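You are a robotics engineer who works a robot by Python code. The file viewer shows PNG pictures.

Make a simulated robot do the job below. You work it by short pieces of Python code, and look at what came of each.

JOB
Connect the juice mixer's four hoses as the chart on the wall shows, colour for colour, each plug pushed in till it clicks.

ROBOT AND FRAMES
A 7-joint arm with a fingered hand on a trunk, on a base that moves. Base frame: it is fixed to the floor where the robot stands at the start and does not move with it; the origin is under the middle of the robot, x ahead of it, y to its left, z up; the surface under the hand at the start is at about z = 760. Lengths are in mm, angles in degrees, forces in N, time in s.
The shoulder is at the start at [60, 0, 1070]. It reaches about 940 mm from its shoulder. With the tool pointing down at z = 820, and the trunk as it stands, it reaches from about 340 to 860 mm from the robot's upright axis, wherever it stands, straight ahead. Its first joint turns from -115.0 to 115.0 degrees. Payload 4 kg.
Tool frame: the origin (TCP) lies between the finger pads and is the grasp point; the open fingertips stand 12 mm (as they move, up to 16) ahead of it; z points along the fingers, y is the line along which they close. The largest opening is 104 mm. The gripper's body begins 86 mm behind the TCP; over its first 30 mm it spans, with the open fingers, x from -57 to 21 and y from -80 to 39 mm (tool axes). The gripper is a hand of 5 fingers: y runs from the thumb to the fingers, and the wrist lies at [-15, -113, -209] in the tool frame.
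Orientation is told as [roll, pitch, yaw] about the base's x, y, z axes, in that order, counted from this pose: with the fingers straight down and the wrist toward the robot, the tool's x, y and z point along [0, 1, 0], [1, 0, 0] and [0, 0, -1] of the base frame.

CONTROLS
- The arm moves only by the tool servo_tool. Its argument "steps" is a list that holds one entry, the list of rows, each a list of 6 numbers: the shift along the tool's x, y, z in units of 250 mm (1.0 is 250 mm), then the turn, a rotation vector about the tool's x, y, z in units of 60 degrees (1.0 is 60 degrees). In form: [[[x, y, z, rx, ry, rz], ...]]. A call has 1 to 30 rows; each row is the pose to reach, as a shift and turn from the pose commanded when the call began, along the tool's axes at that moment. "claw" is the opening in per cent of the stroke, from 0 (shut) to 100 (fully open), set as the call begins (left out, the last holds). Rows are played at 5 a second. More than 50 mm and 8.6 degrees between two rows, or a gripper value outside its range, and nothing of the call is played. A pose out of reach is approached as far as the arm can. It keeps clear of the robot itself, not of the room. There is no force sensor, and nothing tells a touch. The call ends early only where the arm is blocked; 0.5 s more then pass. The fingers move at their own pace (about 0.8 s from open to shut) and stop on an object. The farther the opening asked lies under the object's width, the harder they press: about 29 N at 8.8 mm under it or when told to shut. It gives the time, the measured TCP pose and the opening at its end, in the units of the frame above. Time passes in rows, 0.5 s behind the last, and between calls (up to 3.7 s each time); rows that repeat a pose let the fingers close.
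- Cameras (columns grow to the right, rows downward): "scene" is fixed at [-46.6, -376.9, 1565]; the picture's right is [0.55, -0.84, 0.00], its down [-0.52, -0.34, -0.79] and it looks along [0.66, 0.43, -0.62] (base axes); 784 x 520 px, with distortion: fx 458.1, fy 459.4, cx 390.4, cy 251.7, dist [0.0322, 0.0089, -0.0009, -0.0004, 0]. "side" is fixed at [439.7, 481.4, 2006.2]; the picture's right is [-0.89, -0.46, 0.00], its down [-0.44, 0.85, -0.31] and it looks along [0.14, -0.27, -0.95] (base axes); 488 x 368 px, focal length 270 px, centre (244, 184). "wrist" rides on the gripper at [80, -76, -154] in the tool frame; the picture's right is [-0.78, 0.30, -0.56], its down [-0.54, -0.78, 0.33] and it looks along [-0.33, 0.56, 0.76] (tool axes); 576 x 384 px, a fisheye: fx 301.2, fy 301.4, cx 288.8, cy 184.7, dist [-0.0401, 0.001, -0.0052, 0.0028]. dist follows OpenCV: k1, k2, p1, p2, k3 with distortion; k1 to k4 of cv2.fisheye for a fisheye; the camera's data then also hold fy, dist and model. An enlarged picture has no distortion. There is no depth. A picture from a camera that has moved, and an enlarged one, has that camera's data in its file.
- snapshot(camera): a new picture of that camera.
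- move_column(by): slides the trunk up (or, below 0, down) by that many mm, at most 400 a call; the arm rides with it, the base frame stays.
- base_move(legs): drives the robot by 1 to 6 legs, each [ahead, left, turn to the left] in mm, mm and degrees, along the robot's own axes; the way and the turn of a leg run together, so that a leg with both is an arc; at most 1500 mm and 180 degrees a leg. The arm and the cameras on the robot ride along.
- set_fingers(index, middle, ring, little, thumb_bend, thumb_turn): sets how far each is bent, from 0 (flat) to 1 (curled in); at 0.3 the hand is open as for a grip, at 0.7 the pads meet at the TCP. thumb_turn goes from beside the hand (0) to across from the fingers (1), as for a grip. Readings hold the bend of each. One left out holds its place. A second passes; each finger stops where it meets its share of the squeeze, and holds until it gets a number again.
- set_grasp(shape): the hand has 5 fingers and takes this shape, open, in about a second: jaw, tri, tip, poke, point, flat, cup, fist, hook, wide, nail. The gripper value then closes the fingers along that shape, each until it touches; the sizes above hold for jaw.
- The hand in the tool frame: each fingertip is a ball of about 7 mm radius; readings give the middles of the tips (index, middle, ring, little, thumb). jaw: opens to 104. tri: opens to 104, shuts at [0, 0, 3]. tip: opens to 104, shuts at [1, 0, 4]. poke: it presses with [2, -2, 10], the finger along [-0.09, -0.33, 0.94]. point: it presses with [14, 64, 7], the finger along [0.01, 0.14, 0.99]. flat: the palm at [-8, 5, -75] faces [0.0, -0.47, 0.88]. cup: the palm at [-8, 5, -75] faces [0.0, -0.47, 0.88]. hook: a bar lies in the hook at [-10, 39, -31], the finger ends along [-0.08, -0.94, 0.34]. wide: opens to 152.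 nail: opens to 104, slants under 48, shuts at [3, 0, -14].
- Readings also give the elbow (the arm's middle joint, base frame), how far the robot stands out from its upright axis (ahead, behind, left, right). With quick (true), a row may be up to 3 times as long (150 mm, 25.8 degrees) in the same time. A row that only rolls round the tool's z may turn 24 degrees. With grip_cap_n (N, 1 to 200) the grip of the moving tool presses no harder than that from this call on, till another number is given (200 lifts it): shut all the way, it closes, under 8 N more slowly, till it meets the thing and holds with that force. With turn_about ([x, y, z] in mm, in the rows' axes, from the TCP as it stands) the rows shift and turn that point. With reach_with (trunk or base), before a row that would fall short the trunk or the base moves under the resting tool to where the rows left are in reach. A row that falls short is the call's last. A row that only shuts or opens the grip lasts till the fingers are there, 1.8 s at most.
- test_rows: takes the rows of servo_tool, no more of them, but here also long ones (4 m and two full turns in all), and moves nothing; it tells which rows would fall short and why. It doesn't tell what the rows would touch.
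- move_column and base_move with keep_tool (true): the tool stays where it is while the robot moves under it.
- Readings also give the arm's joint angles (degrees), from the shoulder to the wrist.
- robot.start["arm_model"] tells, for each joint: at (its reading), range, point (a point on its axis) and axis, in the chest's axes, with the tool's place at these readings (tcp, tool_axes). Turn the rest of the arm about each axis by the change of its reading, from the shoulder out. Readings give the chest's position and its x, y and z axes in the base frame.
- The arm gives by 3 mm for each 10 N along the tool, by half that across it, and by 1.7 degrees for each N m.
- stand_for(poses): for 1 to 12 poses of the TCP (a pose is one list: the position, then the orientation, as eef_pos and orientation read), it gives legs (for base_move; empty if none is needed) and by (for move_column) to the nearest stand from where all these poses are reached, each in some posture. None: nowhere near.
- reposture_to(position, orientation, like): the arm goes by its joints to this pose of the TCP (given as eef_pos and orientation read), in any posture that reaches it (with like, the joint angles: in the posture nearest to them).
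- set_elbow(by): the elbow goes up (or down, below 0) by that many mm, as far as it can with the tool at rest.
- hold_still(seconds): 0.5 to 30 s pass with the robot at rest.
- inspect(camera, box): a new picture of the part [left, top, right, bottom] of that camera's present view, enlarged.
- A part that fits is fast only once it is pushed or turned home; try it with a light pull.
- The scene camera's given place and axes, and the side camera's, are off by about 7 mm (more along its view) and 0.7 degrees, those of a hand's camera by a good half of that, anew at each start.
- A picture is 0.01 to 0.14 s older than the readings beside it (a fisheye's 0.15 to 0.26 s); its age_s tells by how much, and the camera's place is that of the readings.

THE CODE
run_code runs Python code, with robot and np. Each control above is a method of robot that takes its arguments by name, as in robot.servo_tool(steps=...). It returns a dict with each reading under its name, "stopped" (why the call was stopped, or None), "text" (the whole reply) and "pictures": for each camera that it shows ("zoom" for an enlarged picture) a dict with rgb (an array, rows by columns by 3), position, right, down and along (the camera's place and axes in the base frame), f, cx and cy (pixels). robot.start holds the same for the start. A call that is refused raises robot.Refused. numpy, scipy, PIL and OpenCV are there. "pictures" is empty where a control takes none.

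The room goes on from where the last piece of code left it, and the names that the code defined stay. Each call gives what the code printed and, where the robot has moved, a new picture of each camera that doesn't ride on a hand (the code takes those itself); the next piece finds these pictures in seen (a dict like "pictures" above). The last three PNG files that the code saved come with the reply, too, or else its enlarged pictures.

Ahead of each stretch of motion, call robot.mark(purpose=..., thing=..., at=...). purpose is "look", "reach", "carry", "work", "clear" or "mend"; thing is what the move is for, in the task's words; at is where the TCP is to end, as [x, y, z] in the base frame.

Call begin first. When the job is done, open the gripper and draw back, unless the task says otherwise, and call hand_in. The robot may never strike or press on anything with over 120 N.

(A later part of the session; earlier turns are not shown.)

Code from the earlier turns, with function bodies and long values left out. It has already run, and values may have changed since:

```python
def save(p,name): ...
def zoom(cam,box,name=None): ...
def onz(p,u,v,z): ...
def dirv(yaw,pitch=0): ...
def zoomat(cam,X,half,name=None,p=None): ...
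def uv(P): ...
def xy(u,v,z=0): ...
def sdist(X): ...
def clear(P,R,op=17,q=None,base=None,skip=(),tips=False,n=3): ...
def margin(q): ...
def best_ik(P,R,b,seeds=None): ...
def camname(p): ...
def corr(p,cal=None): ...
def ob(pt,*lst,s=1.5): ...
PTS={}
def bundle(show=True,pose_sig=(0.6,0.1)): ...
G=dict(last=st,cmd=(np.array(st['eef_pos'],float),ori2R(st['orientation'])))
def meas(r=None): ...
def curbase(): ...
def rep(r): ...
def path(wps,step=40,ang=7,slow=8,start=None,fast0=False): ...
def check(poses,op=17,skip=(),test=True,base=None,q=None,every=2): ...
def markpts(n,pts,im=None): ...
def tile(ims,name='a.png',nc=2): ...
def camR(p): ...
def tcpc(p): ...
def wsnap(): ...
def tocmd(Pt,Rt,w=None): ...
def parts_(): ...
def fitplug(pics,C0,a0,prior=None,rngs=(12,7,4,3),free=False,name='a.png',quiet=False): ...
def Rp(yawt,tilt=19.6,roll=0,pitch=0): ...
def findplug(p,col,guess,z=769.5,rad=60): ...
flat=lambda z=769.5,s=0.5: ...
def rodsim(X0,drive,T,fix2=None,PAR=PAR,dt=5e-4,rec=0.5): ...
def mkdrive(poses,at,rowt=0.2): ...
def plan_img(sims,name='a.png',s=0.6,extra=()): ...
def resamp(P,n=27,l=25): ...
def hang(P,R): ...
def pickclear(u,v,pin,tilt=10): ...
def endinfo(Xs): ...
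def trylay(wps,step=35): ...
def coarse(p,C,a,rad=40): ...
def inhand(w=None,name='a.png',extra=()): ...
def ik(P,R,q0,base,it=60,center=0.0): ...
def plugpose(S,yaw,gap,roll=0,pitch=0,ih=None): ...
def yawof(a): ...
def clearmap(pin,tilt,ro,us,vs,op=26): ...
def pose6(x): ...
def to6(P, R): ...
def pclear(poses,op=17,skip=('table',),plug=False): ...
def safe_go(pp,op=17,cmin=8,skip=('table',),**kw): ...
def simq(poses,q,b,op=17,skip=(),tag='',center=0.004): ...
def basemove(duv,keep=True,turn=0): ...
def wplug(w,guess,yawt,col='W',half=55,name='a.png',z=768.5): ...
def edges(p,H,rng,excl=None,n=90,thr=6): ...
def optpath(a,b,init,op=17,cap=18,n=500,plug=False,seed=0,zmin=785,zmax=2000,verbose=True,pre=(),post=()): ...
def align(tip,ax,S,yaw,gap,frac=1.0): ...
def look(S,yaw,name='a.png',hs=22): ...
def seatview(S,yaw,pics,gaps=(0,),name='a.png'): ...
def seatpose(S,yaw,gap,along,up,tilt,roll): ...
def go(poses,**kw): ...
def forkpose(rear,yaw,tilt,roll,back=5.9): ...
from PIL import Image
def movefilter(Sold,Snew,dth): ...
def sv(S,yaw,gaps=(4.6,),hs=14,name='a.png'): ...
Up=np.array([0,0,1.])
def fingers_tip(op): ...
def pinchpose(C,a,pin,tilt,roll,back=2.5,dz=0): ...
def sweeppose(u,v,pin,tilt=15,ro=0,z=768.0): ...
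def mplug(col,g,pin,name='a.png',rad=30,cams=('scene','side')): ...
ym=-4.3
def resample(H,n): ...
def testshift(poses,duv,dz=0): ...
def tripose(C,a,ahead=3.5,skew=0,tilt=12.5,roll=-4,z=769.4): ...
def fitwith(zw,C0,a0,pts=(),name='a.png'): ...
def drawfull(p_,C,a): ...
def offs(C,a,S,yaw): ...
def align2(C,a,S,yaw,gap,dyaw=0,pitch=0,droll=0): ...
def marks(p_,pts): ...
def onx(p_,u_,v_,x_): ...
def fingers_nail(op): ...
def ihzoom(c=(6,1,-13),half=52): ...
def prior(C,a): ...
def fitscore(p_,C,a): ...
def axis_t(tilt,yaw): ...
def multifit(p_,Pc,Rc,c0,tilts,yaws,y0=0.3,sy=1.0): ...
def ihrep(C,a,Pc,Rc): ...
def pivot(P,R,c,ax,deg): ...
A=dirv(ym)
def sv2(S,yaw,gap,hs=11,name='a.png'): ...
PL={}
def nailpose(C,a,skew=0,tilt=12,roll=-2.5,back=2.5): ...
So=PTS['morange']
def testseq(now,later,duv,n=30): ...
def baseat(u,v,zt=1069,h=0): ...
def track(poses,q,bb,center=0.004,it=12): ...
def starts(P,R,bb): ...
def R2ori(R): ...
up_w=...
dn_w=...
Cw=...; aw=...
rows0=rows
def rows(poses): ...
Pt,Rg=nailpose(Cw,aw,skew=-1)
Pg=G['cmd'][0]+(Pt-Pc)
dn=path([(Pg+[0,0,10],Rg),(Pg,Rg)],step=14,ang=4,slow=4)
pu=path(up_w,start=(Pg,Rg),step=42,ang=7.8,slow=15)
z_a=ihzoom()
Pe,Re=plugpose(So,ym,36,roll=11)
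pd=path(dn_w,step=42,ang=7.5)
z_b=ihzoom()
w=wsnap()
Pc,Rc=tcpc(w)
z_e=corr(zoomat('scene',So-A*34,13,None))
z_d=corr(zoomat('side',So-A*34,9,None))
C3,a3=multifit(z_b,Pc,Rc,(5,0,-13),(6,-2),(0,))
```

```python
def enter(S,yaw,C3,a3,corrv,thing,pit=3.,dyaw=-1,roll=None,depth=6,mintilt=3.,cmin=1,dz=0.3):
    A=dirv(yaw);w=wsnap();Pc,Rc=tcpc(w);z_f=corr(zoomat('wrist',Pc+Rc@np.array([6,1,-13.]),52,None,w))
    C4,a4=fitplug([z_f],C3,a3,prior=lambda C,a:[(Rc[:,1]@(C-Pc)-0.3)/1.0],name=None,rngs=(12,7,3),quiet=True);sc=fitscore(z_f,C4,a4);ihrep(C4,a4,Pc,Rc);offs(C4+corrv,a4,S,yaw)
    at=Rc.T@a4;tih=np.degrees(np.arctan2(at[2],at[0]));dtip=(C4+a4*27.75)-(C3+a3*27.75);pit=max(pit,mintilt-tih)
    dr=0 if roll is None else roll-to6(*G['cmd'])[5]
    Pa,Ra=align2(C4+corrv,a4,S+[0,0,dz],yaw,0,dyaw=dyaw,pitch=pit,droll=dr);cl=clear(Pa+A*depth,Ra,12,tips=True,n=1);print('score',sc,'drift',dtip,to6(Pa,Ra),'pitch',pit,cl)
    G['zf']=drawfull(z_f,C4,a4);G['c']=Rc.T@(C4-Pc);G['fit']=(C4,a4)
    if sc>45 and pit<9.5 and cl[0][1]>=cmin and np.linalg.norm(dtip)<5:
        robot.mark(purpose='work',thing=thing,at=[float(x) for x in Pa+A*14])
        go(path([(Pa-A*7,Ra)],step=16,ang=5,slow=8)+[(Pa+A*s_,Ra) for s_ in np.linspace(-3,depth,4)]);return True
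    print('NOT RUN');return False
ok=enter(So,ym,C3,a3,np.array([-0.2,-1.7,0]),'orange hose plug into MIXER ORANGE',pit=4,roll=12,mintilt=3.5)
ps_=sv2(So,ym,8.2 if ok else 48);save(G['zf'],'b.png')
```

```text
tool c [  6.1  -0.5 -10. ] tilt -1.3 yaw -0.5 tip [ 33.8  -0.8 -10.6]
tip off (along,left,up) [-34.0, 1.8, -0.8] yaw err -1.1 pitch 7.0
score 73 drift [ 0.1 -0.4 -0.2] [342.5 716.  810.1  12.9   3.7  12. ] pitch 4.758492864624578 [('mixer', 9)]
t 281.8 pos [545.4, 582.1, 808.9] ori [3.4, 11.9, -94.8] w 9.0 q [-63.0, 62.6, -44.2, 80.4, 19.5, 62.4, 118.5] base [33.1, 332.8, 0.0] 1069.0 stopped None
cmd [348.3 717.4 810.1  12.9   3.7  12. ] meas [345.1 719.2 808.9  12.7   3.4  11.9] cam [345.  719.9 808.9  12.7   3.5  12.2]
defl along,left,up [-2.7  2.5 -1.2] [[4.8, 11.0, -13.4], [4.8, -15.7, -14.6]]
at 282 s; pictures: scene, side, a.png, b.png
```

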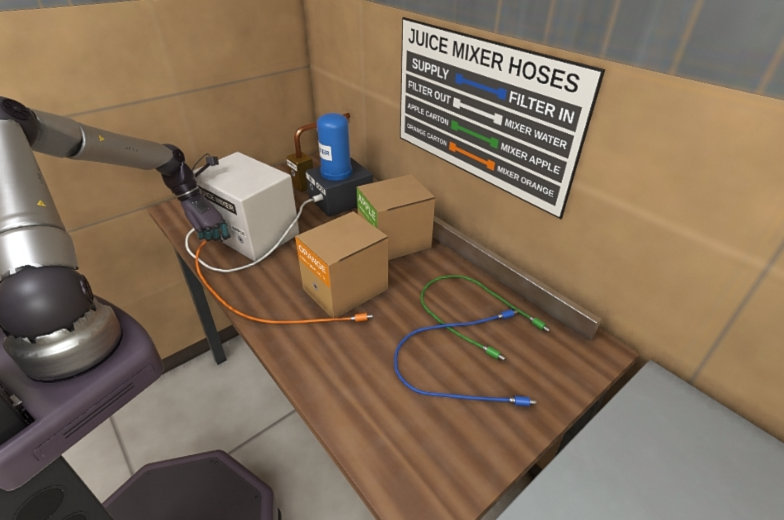

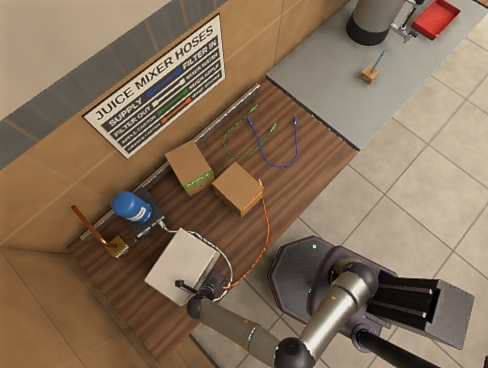

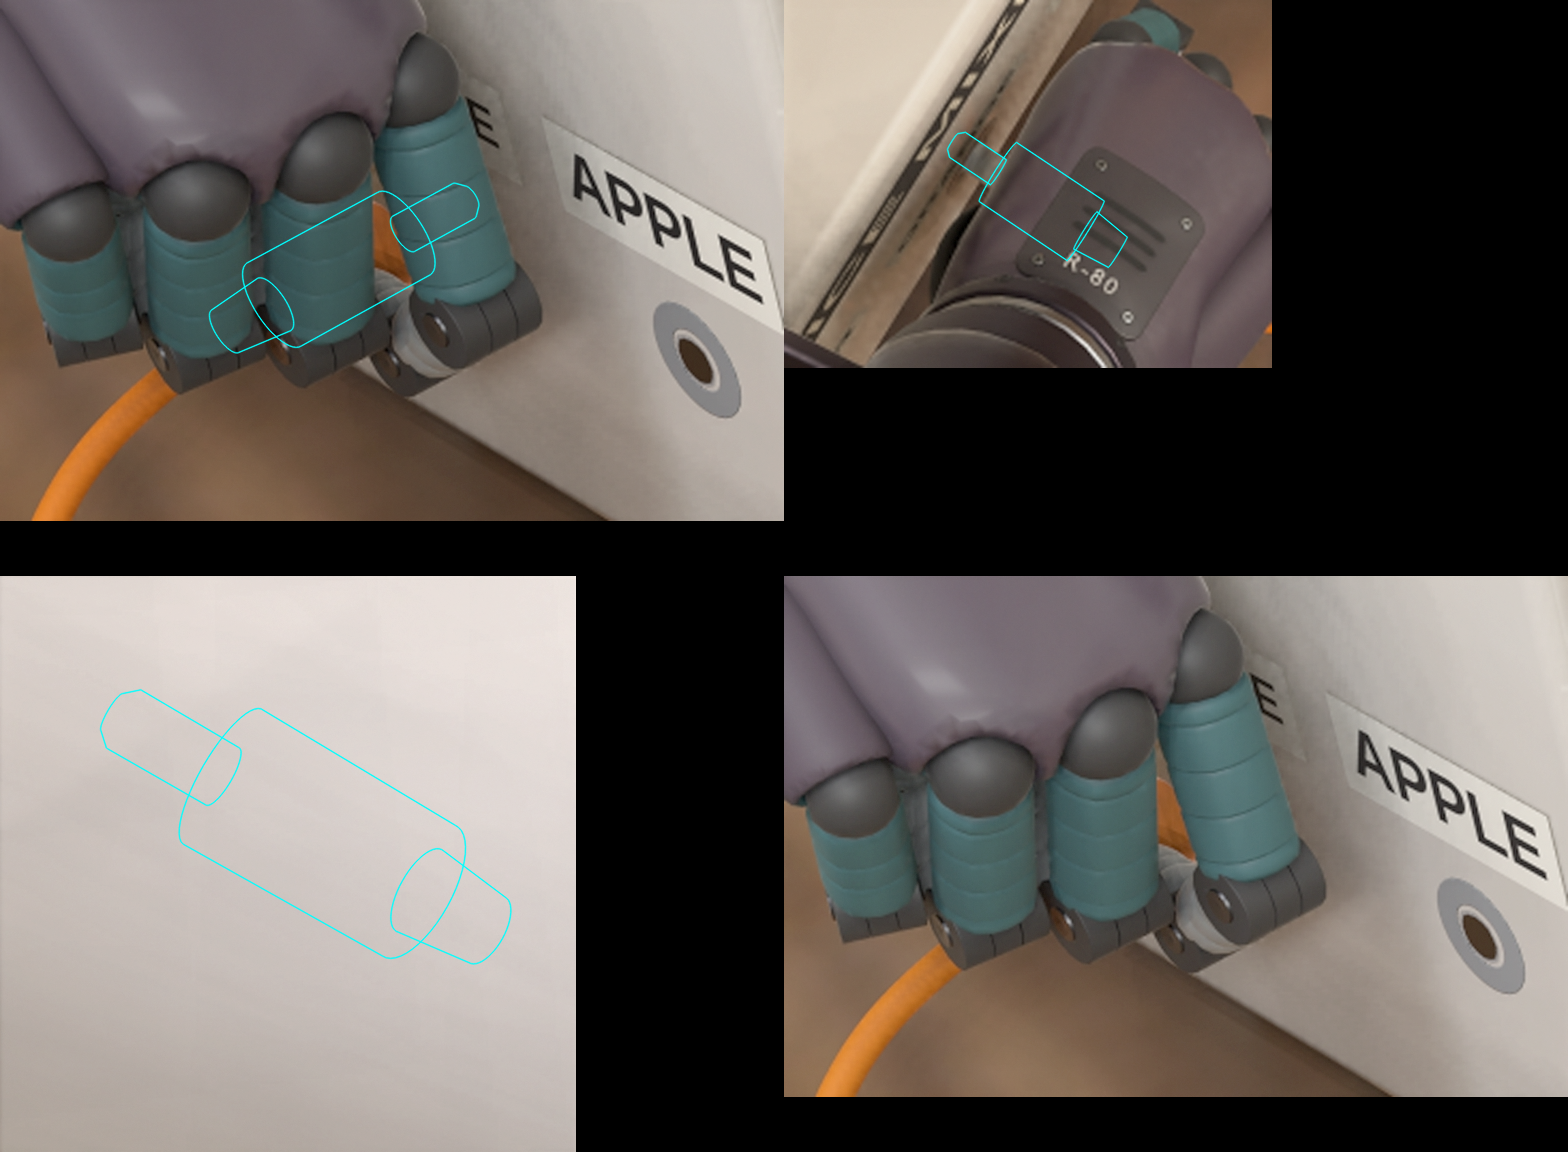

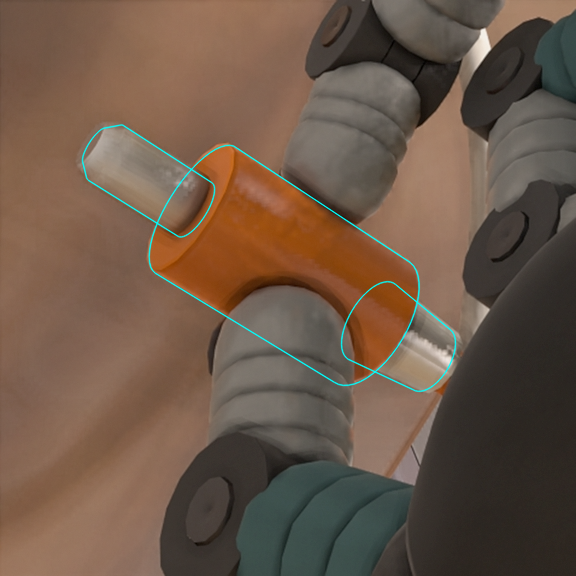

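```python
def slidein(yaw,adv,tilt_to,up=1.0,left=0.):
    P0_,R0_=G['cmd'];A=dirv(yaw);Lf=dirv(yaw+90);dt=tilt_to-to6(P0_,R0_)[4];O=Up*up+Lf*left
    pp=[(P0_+A*adv*0.35+O*0.5,R0_),(P0_+A*adv*0.7+O,R0_)];n=max(1,int(np.ceil(abs(dt)/3.5)))
    for i in range(1,n+1):pp.append(pivot(P0_+A*adv*(0.7+0.3*i/n)+O,R0_,(5,-1,G['c'][2]),R0_[:,1],dt*i/n))
    print(to6(*pp[-1]),clear(*pp[-1],12,tips=True,n=1));go(pp,grip_cap_n=8)
slidein(ym,8.5,15,up=1.5)
ps_=sv2(So,ym,4.6)
```

```text
[358.6 719.9 811.   12.9  15.   12. ] [('mixer', 10)]
t 283.5 pos [556.4, 580.0, 810.8] ori [14.4, 12.1, -94.8] w 8.7 q [-69.1, 63.5, -48.3, 85.4, 19.3, 53.5, 126.4] base [33.1, 332.8, 0.0] 1069.0 stopped None
cmd [358.6 719.9 811.   12.9  15.   12. ] meas [356.2 720.5 810.8  12.7  14.4  12.1] cam [355.4 721.4 810.9  12.9  14.5  12.1]
defl along,left,up [-2.2  1.1 -0.2] [[4.2, 11.1, -12.9], [3.2, -15.8, -13.7]]
at 283 s; pictures: scene, side, a.png
```

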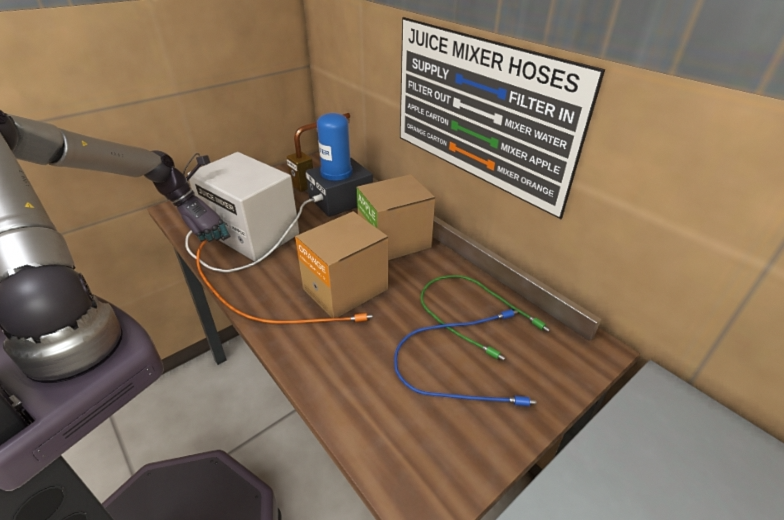

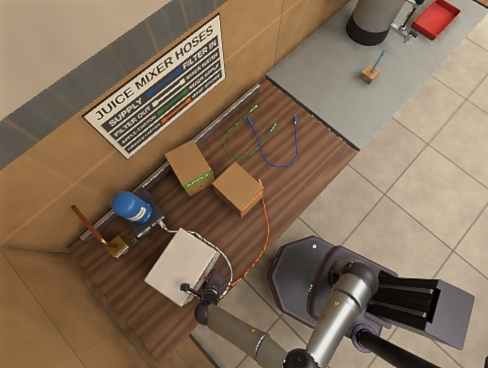

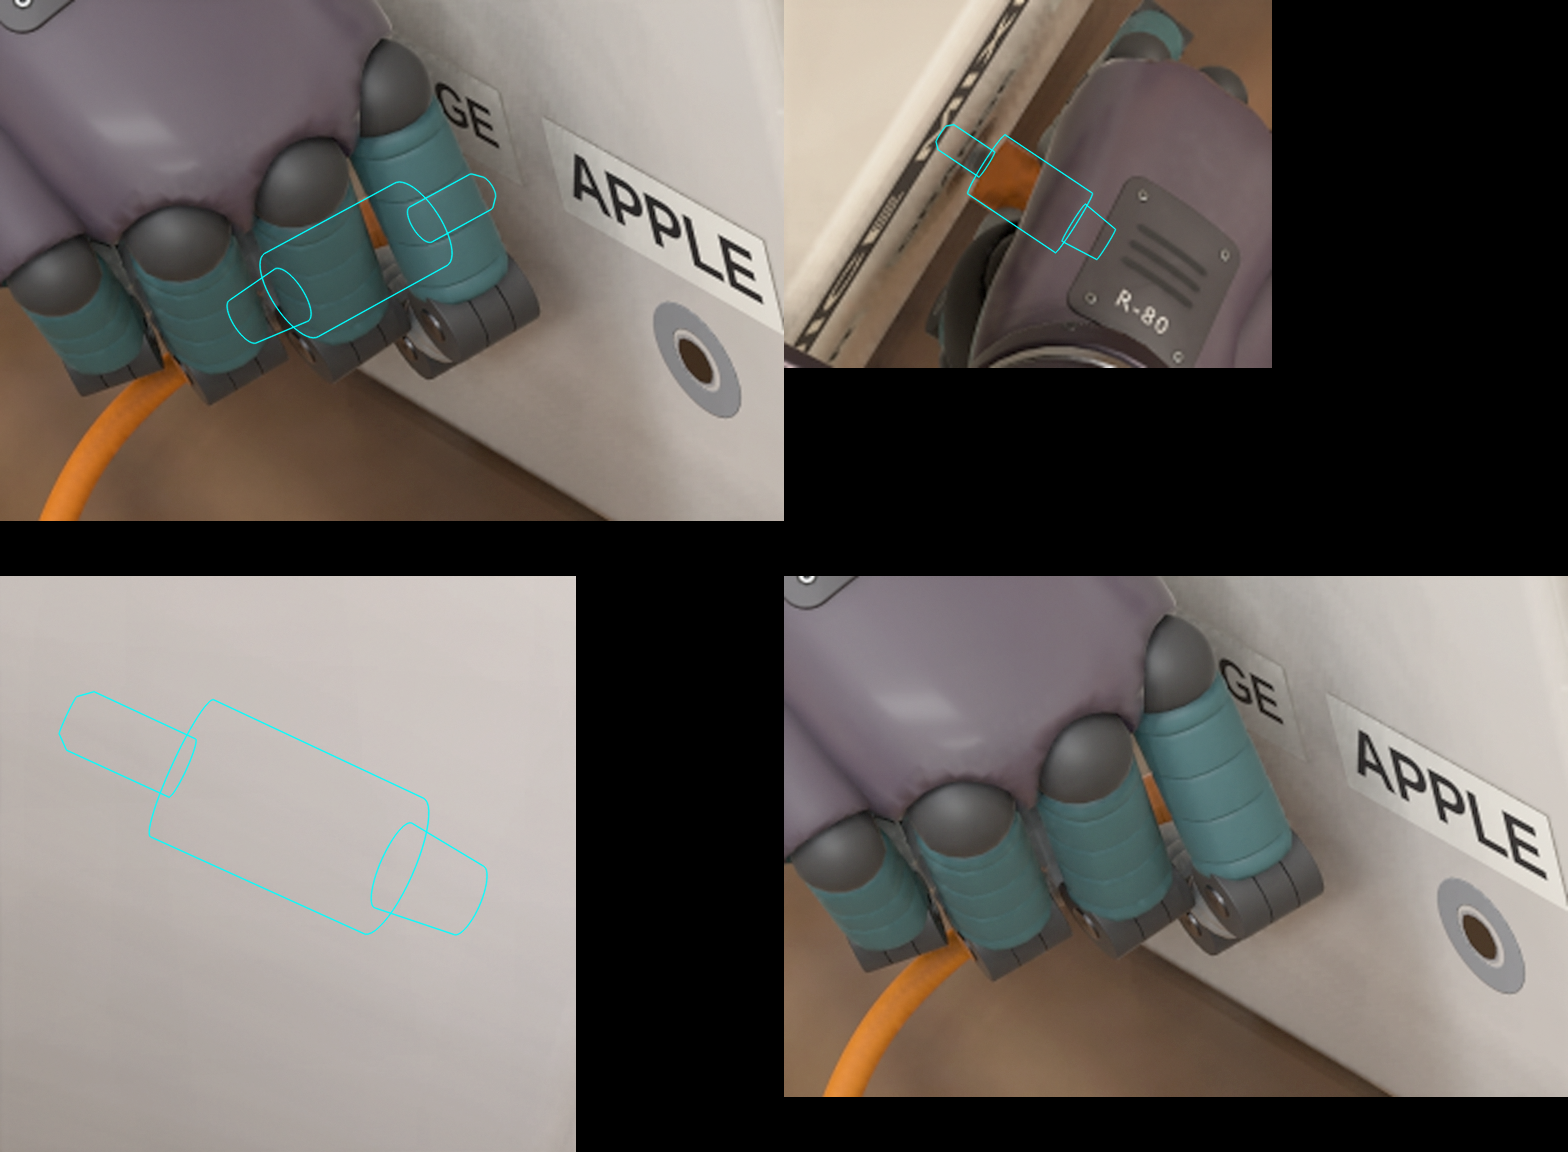

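```python
def press(S,yaw,amt=15,up=1.2,left=0.5,pull=11.5):
    P0_,R0_=G['cmd'];A=dirv(yaw);Lf=dirv(yaw+90);m0=meas()[0];k=amt/15
    pp=[(P0_+A*s_*k+Lf*(l_+left*min(1,s_/5))+Up*(u_+up*min(1,(s_+2)/4)),R0_) for s_,l_,u_ in [(0,0,0),(2,0,0),(5,0,0),(8,0,0),(11,0.7,0.5),(13,-0.4,-0.5),(15,0,0),(15,0,0)]]
    go(pp,claw=0,grip_cap_n=28);d_=meas()[0]-G['cmd'][0];print('pressed: advance %.1f defl'%((meas()[0]-m0)@A),np.round([d_@A,d_@Lf,d_[2]],1),[G['last']['fingertips'][i] for i in (0,4)])
    P0_,R0_=G['cmd'];go([(P0_-A*pull*s_-Lf*left*0.5,R0_) for s_ in (0.25,0.55,0.85,1,1)],grip_cap_n=20)
press(So,ym)
ps_=sv2(So,ym,0)
```

```text
t 285.6 pos [566.7, 579.8, 810.3] ori [14.3, 12.0, -94.9] w 7.4 q [-67.5, 64.3, -48.2, 83.2, 19.3, 54.5, 126.0] base [33.1, 332.9, 0.0] 1068.5 stopped None
pressed: advance 10.3 defl [-6.9  1.2 -1.9] [[3.4, 10.3, -12.3], [0.1, -14.3, -14.6]]
t 286.7 pos [562.7, 579.3, 811.3] ori [14.8, 12.1, -94.6] w 6.9 q [-68.4, 63.8, -48.4, 84.4, 19.2, 53.7, 126.3] base [33.5, 332.8, 0.0] 1068.6 stopped None
cmd [362.  720.9 812.2  12.9  15.   12. ] meas [362.5 721.7 811.3  12.9  14.8  12.1] cam [362.6 722.5 811.1  12.9  14.8  12.1]
defl along,left,up [ 0.6  0.6 -0.9] [[3.4, 10.3, -12.3], [2.8, -14.4, -14.0]]
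at 287 s; pictures: scene, side, a.png
```

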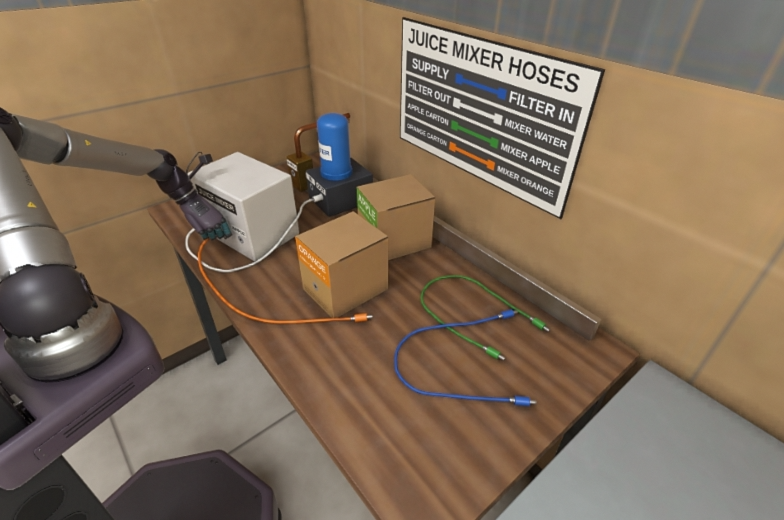

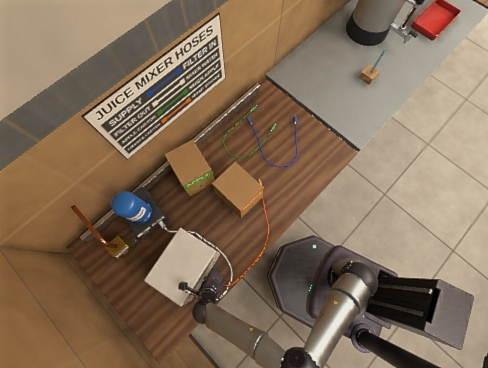

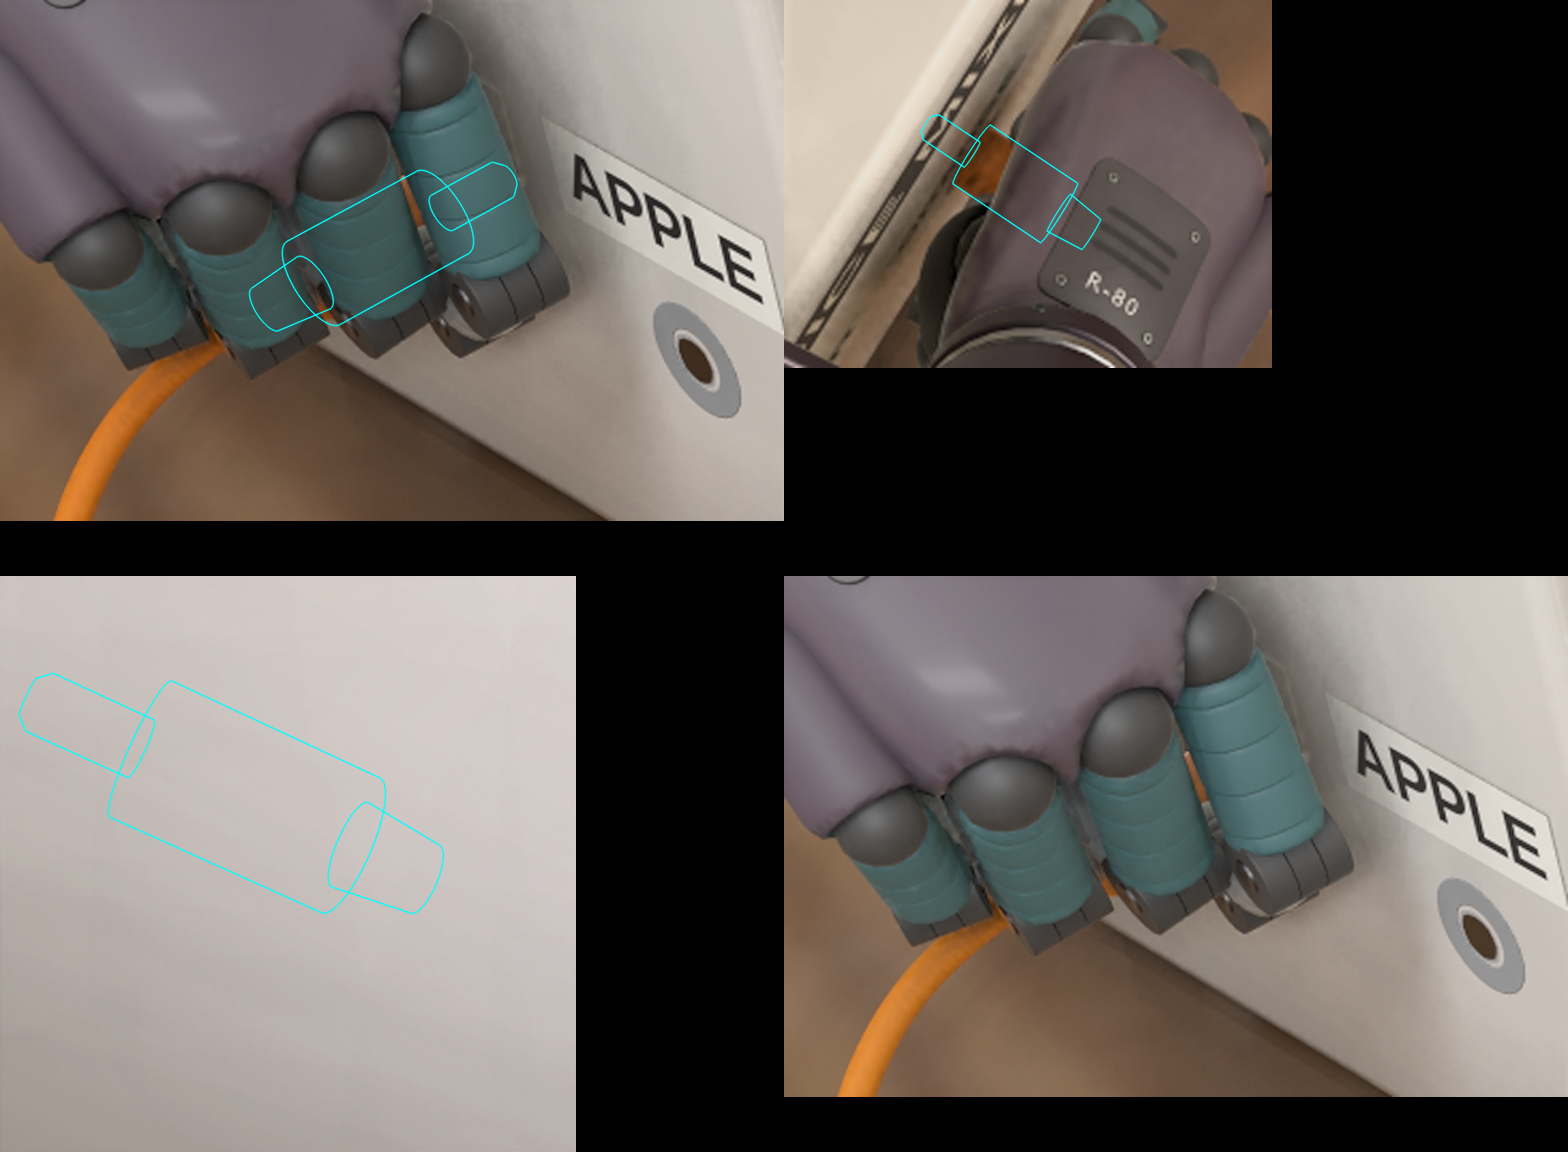

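```python
ps=corr(robot.snapshot(camera='scene')['pictures']['scene'])
C,a=mplug('O',onz(ps,361,318,768.5),315,rad=20);pin=yawof(a)+17.5
for sk in (0,-10,-20):
    print(sk,[(t_,ro,clear(*nailpose(C,a,sk,t_,ro),27,skip=('table',),n=1)[0][1]) for t_ in (12,6,0) for ro in (-2.5,5)])
zA=corr(zoom('side',[175,150,325,320]));save(zA,'b.png')
```

```text
[499.4 254.5] 769.0 pin 315.7
0 [(12, -2.5, -74), (12, 5, -65), (6, -2.5, -70), (6, 5, -60), (0, -2.5, -62), (0, 5, -49)]
-10 [(12, -2.5, -74), (12, 5, -65), (6, -2.5, -65), (6, 5, -55), (0, -2.5, -54), (0, 5, -44)]
-20 [(12, -2.5, -69), (12, 5, -62), (6, -2.5, -57), (6, 5, -49), (0, -2.5, -50), (0, 5, -42)]
at 287 s; pictures: a.png, b.png
```

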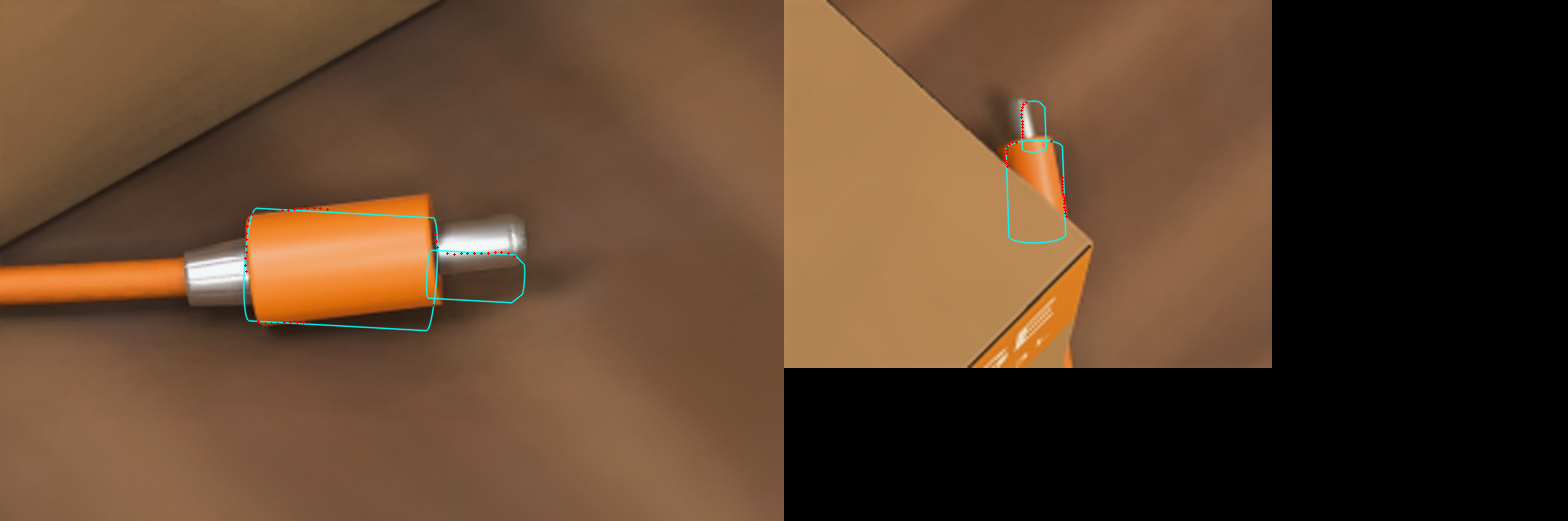

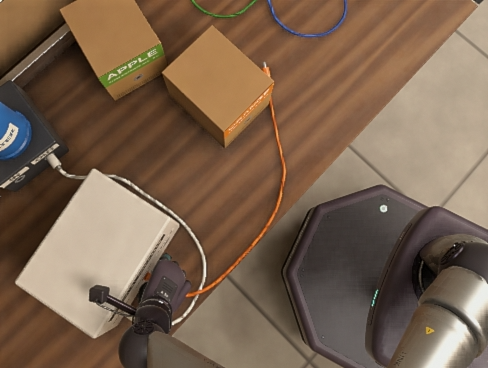

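```python
C,a=mplug('O',xy(501,257,768.5),325,rad=20,cams=('scene',));PL['O2']=(C,a)
for p_ in [(345,318),(320,320),(295,322),(268,321),(245,316),(225,305),(210,290)]:print(uv(onz(ps,*p_,764.5)).round(),end=' ')
def nsweep(u,v,pin,tilt=20,ro=-2,z=770.2):
    R=Rp(pin,tilt,ro);return xy(u,v,z)-R@np.array([2.5,0.5,-13.6]),R
s1=nsweep(398,376,24);s2=nsweep(365,348,16);s3=nsweep(330,322,6)
P0_,R0_=G['cmd'];Rrel=(P0_+A*1,R0_)
ret=[Rrel]+path([(Rrel[0]-A*12+Up*28,R0_),pose6((335,660,865,14,17,8)),pose6((350,540,860,17,19,3))],start=Rrel,step=42,ang=7.5,slow=30)
ap=path([pose6((390,410,815,23,20,-1)),(s1[0]+[0,0,18],s1[1]),s1],start=ret[-1],step=40,ang=7.5,slow=6)
sw=path([s2,s3],start=s1,step=13,ang=3,slow=6)
print(pclear(ret,27).round(),pclear(ap+sw,4).round())
pk=nailpose(xy(375,160,768.5),dirv(290-17.5),-3);print(clear(*pk,27,skip=('table',)))
tp=path([(s3[0]+[0,0,25],s3[1]),pose6((345,230,810,-35,15,-2)),(pk[0]+[0,0,32],pk[1]),pk],start=s3,step=40,ang=7.5)
Sc=PTS['corange'];yc=-17.4;G['ih']=(np.array([5,0,-12]),axis_t(6,0));Pe,Re=plugpose(Sc,yc,36,roll=6)
pc=path([pose6((370,175,800,-68,14,-1)),pose6((362,280,820,-30,10,3)),(Pe,Re)],start=pk,step=35,ang=7.5)
print(pclear(tp,27).round(),pclear(pc,12).round())
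Q,em,mm,jump,dmin=track(ret+ap+sw+tp+pc,np.array(G['last']['joint angles']),curbase());print(Q[::5].round(),em,mm,jump,dmin)
print(testshift(ret+ap+sw+tp+pc,(0,0)))
```

```text
[500.8 256.4] 768.5 pin 325.9
[473. 282.] [423. 314.] [374. 346.] [327. 388.] [292. 438.] [270. 503.] [263. 578.] [ 6. 12. 27. 42. 52. 60. 64. 66.] [74. 73. 63. 52. 43. 38. 37. 37. 42. 49. 58. 62. 66. 71. 76. 80. 83.]
[('orange', 8), ('apple', 197), ('mixer', 325)]
[86. 81. 72. 63. 55. 47. 41. 46. 37. 20. 13. 18. 22. 14.  8.] [10. 13. 16. 25. 38. 48. 47. 47. 45. 42. 39. 37. 35.]
[[-68.  64. -49.  84.  19.  54. 127.]
 [-79.  54. -58. 108.  12.  44. 123.]
 [-66.  54. -58. 124.   8.  17. 110.]
 [-47.  67. -47. 124.   9.  -6. 107.]
 [-48.  68. -46. 128.  14.  -4. 110.]
 [-50.  65. -49. 132.  17.   1. 112.]
 [-39.  64. -58. 120.  21.  33. 115.]
 [-16.  73. -60.  96.  26.  62. 126.]
 [-10.  77. -59.  89.  31.  69. 132.]
 [-31.  64. -60. 109.  25.  50. 115.]
 [-42.  56. -55. 115.  20.  35.  99.]] 1.296533861186678e-05 19.570819993354604 8.575444119844233 281.29139895267815
every row is in reach
at 287 s; pictures: scene, side, a.png
```

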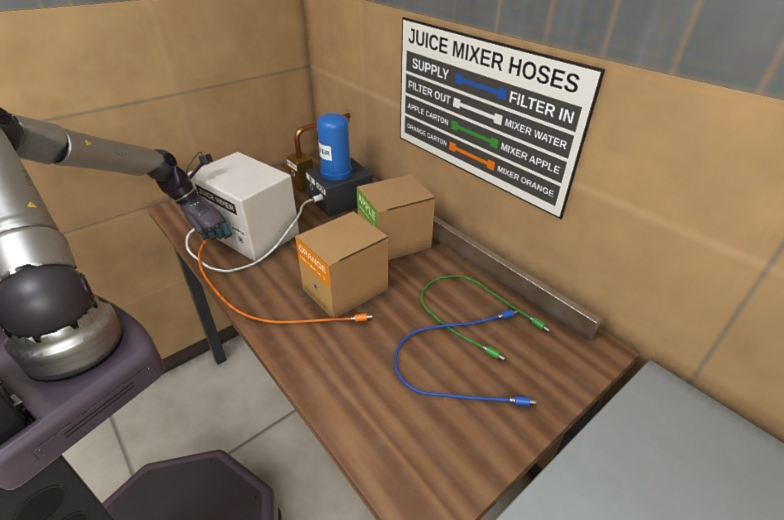

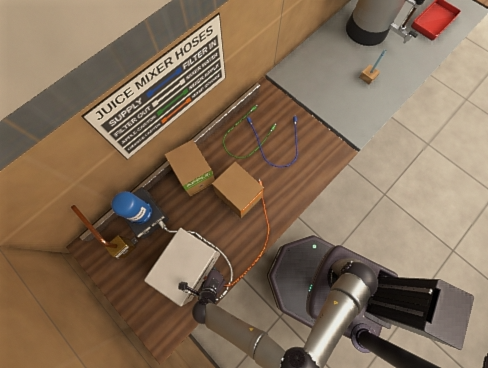

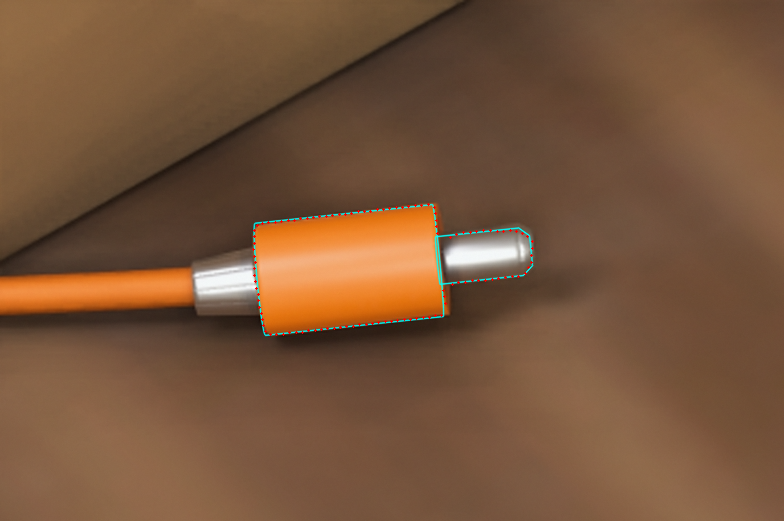

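```python
s1=nsweep(398,385,24,z=770.8);s2=nsweep(366,356,17,z=770.8);s3=nsweep(332,332,8,z=770.8)
wp=[(Rrel[0]-A*12+Up*28,R0_),pose6((335,660,865,14,17,8)),pose6((355,530,850,18,19,3)),pose6((390,415,810,23,20,-1)),(s1[0]+[0,0,16],s1[1]),s1]
ap=[Rrel]+path(wp,start=Rrel,step=42,ang=7.5,slow=7);sw=path([s2,s3],start=s1,step=14,ang=3,slow=6);print(len(ap),len(sw),pclear(ap+sw,27).round())
robot.mark(purpose='clear',thing='orange hose plug in MIXER ORANGE',at=[float(x) for x in ap[5][0]])
if safe_go(ap,op=27,cmin=4,claw=28,grip_cap_n=15):
    print(to6(*meas()))
    robot.mark(purpose='carry',thing='orange hose',at=[float(x) for x in s3[0]])
    go(sw);print(to6(*meas()))
    zc=corr(zoomat('scene',So-A*14,14,None));save(drawfull(zc,So-A*13.55,A),'b.png')
    ps=corr(robot.snapshot(camera='scene')['pictures']['scene']);g=findplug(ps,'O',xy(400,170,768.5),768.5,rad=80);print(uv(g))
    C,a=mplug('O',g,300,rad=20)
```

```text
14 8 [ 6. 13. 30. 46. 53. 60. 63. 63. 63. 51. 41. 35. 33. 33. 38. 46. 57. 66.
 71. 76. 81. 84.]
 14 rows; end q [-49.  67. -47. 123.  10.  -5. 107.] err 0 margin 26 jump 8 ('mixer', 6, 0)
t 290.8 pos [497.9, 248.6, 757.1] ori [20.0, -1.8, -83.6] w 30.1 q [-48.2, 67.1, -46.8, 123.5, 9.6, -4.9, 107.3] base [33.2, 332.8, 0.0] 1067.1 stopped None
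[400.1 386.8 757.1  23.9  20.   -1.8]
t 293.1 pos [418.3, 216.6, 758.2] ori [19.9, -2.1, -99.6] w 30.1 q [-50.4, 67.7, -46.5, 131.2, 18.0, -0.5, 112.8] base [33.2, 332.8, 0.0] 1067.1 stopped None
[333.8 332.4 758.2   7.9  19.9  -2.1]
[nan nan]
Traceback (most recent call last):
  File "code157", line 11, in <module>
    C,a=mplug('O',g,300,rad=20)
        ~~~~~^^^^^^^^^^^^^^^^^^
  File "code111", line 2, in mplug
    ps=[corr(zoomat(c_,g,{'scene':22,'side':14}[c_],None)) for c_ in cams]
             ~~~~~~^^^^^^^^^^^^^^^^^^^^^^^^^^^^^^^^^^^^^^
  File "code10", line 25, in zoomat
    return zoom(cam,[float(x0),float(y0),float(x0+2*hw),float(y0+2*hh)],name)
  File "code2", line 3, in zoom
    r=robot.inspect(camera=cam,box=box); p=r['pictures']['zoom']
Refused: NaN is not a number from 0 to 784
at 293 s; pictures: scene, side, b.png
```

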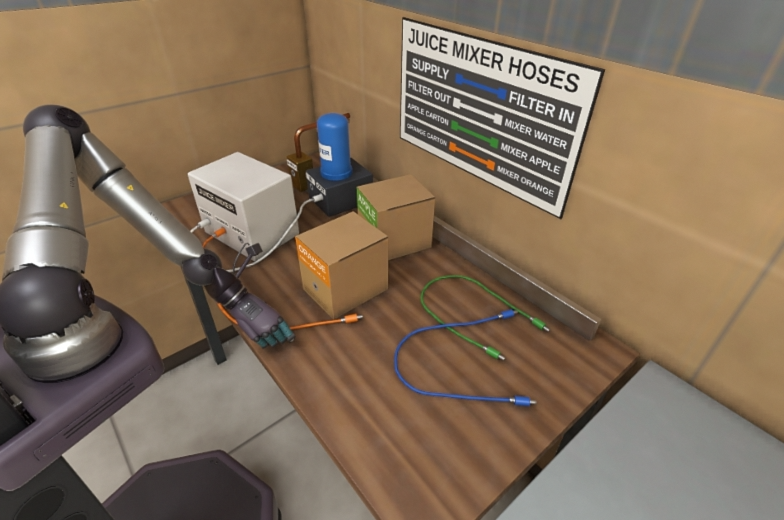

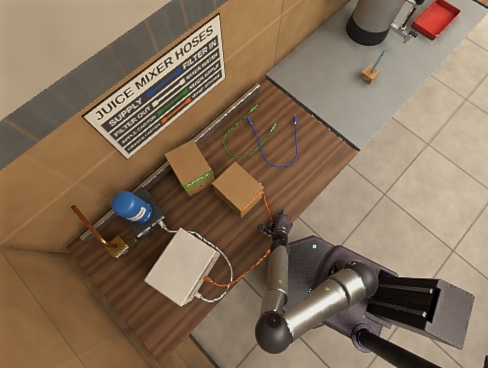

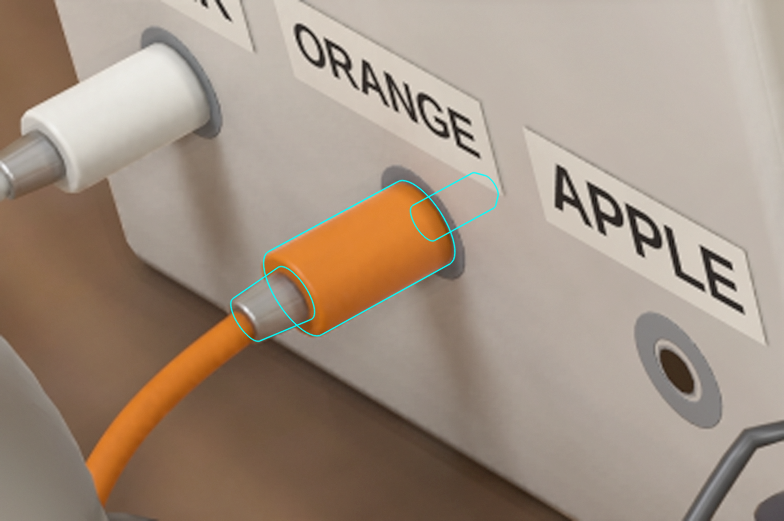

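```python
w=wsnap();Image.fromarray(w['rgb']).resize((1152,768)).save('w.png')
zd=corr(zoomat('scene',xy(370,330,780),70,None));ze=corr(zoomat('side',xy(350,400,770),60,None));tile([zd['rgb'],ze['rgb']],'a.png')
```

```text
at 293 s; pictures: w.png, a.png
```

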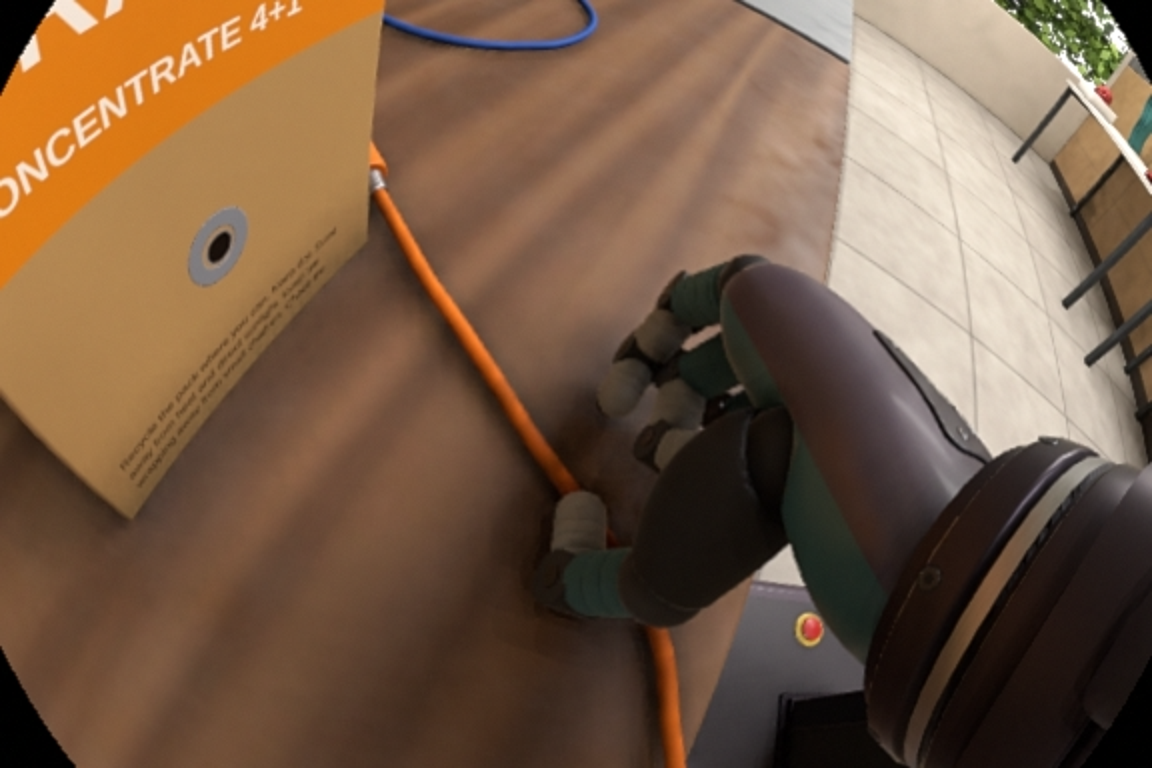

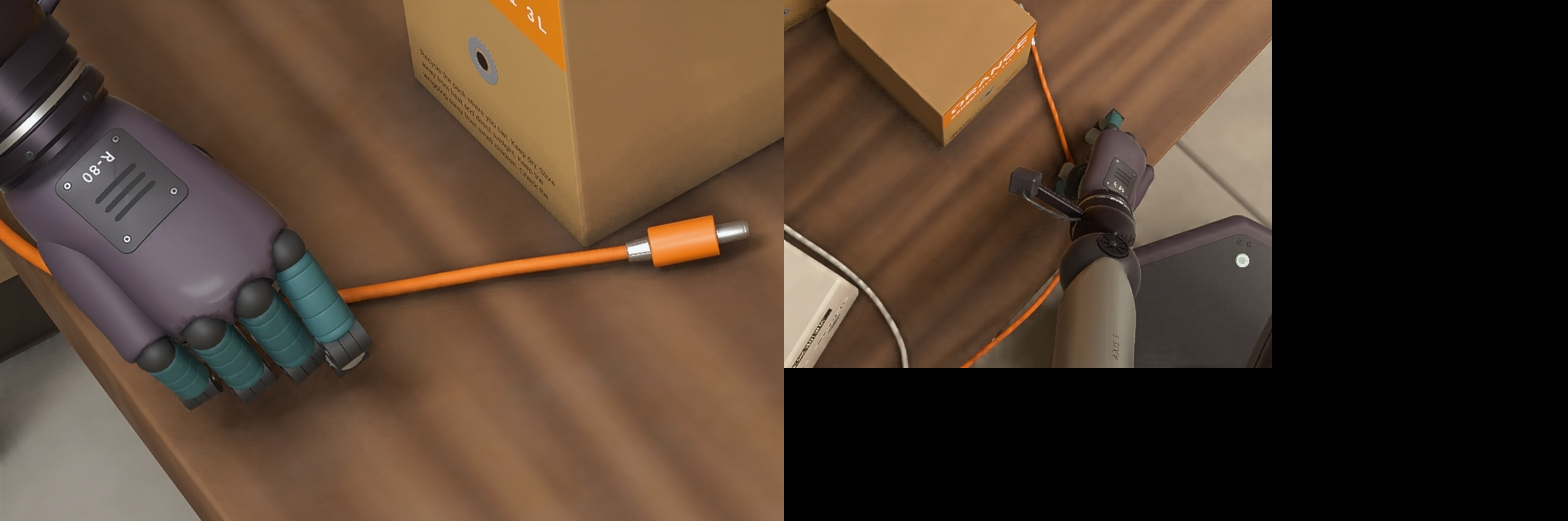

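```python
s4=nsweep(338,280,-2,17,z=769.8);s5=nsweep(345,215,-15,14,z=769.8)
sw=path([s4,s5],step=16,ang=3,slow=8);print(len(sw),pclear(sw,27).round())
robot.mark(purpose='carry',thing='orange hose',at=[float(x) for x in s5[0]])
safe_go(sw,op=27,cmin=8);print(to6(*meas()))
w=wsnap();Image.fromarray(w['rgb']).resize((1152,768)).save('w.png')
```

```text
10 [80. 74. 66. 58. 51. 44. 37. 30. 24. 21.]
 10 rows; end q [-27.  67. -49. 121.  17.  15. 108.] err 0 margin 21 jump 3 ('orange', 21, 9)
t 295.6 pos [394.3, 101.1, 755.6] ori [13.9, -2.1, -122.4] w 30.0 q [-26.5, 66.3, -48.3, 121.0, 13.7, 14.3, 111.0] base [33.2, 332.8, 0.0] 1067.4 stopped None
[345.6 215.  755.6 -14.9  13.9  -2.1]
at 296 s; pictures: scene, side, w.png
```

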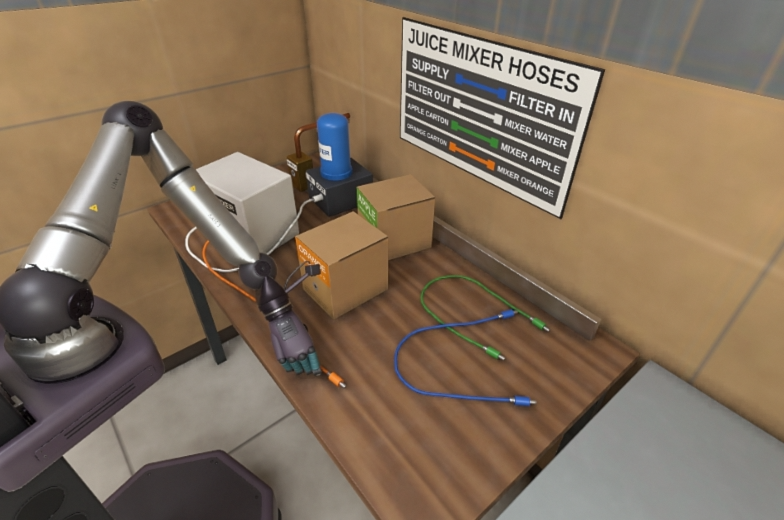

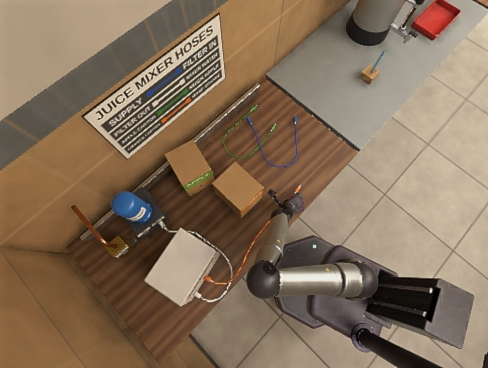

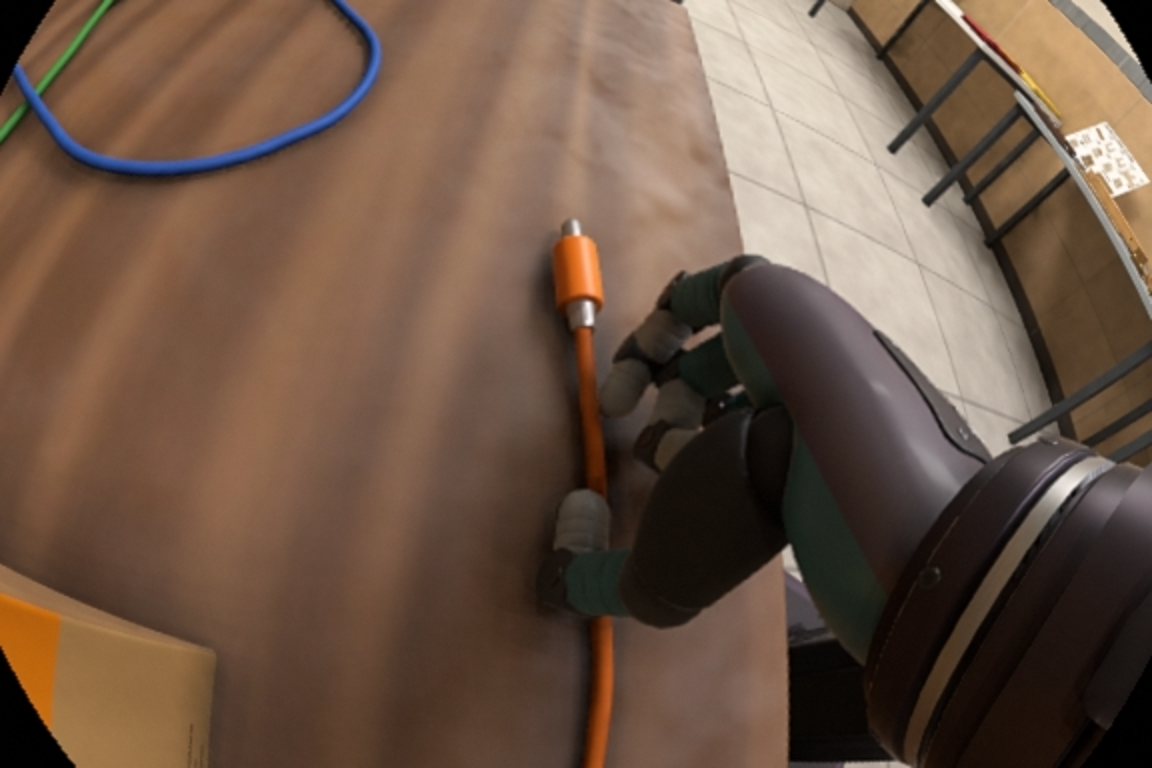

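```python
ps=corr(robot.snapshot(camera='scene')['pictures']['scene'])
C,a=mplug('O',onz(ps,337,380,768.5),285,rad=20,name='b.png');Pg,Rg=nailpose(C,a,-3);print(clear(Pg,Rg,27,skip=('table',)))
P0_,R0_=G['cmd'];tp=path([(P0_+[0,0,20],R0_),pose6((355,185,795,-45,13,-2)),(Pg+[0,0,32],Rg)],step=35,ang=7.5)
robot.mark(purpose='reach',thing='orange hose free plug',at=[float(x) for x in Pg])
if safe_go(tp,op=27,cmin=8,claw=27):
    w=wsnap();Cw,aw=wplug(w,C,yawof(a)+17.5,'O');print('cmd',to6(*G['cmd']),'meas',to6(*meas()),'cam',to6(*tcpc(w)))
```

```text
[357.4 147. ] 768.5 pin 279.3
[('orange', 39), ('apple', 220), ('mixer', 357)]
 12 rows; end q [ -4.  75. -57.  87.  29.  76. 138.] err 0 margin 30 jump 8 ('orange', 19, 6)
t 298.5 pos [387.1, 35.0, 788.4] ori [12.2, -2.6, 168.9] w 27.4 q [-3.0, 72.6, -54.8, 87.4, 26.1, 74.5, 140.4] base [33.2, 332.8, 0.0] 1067.6 stopped None
plug [340.6 152.1] 768.4 pin -82.8 tool [-9.4 16.3 19. ]
cmd [358.  148.7 787.8 -83.7  12.   -2.5] meas [358.7 149.8 788.4 -83.6  12.2  -2.6] cam [358.3 148.9 788.1 -83.6  12.2  -2.6]
at 298 s; pictures: scene, side, b.png, a.png
```

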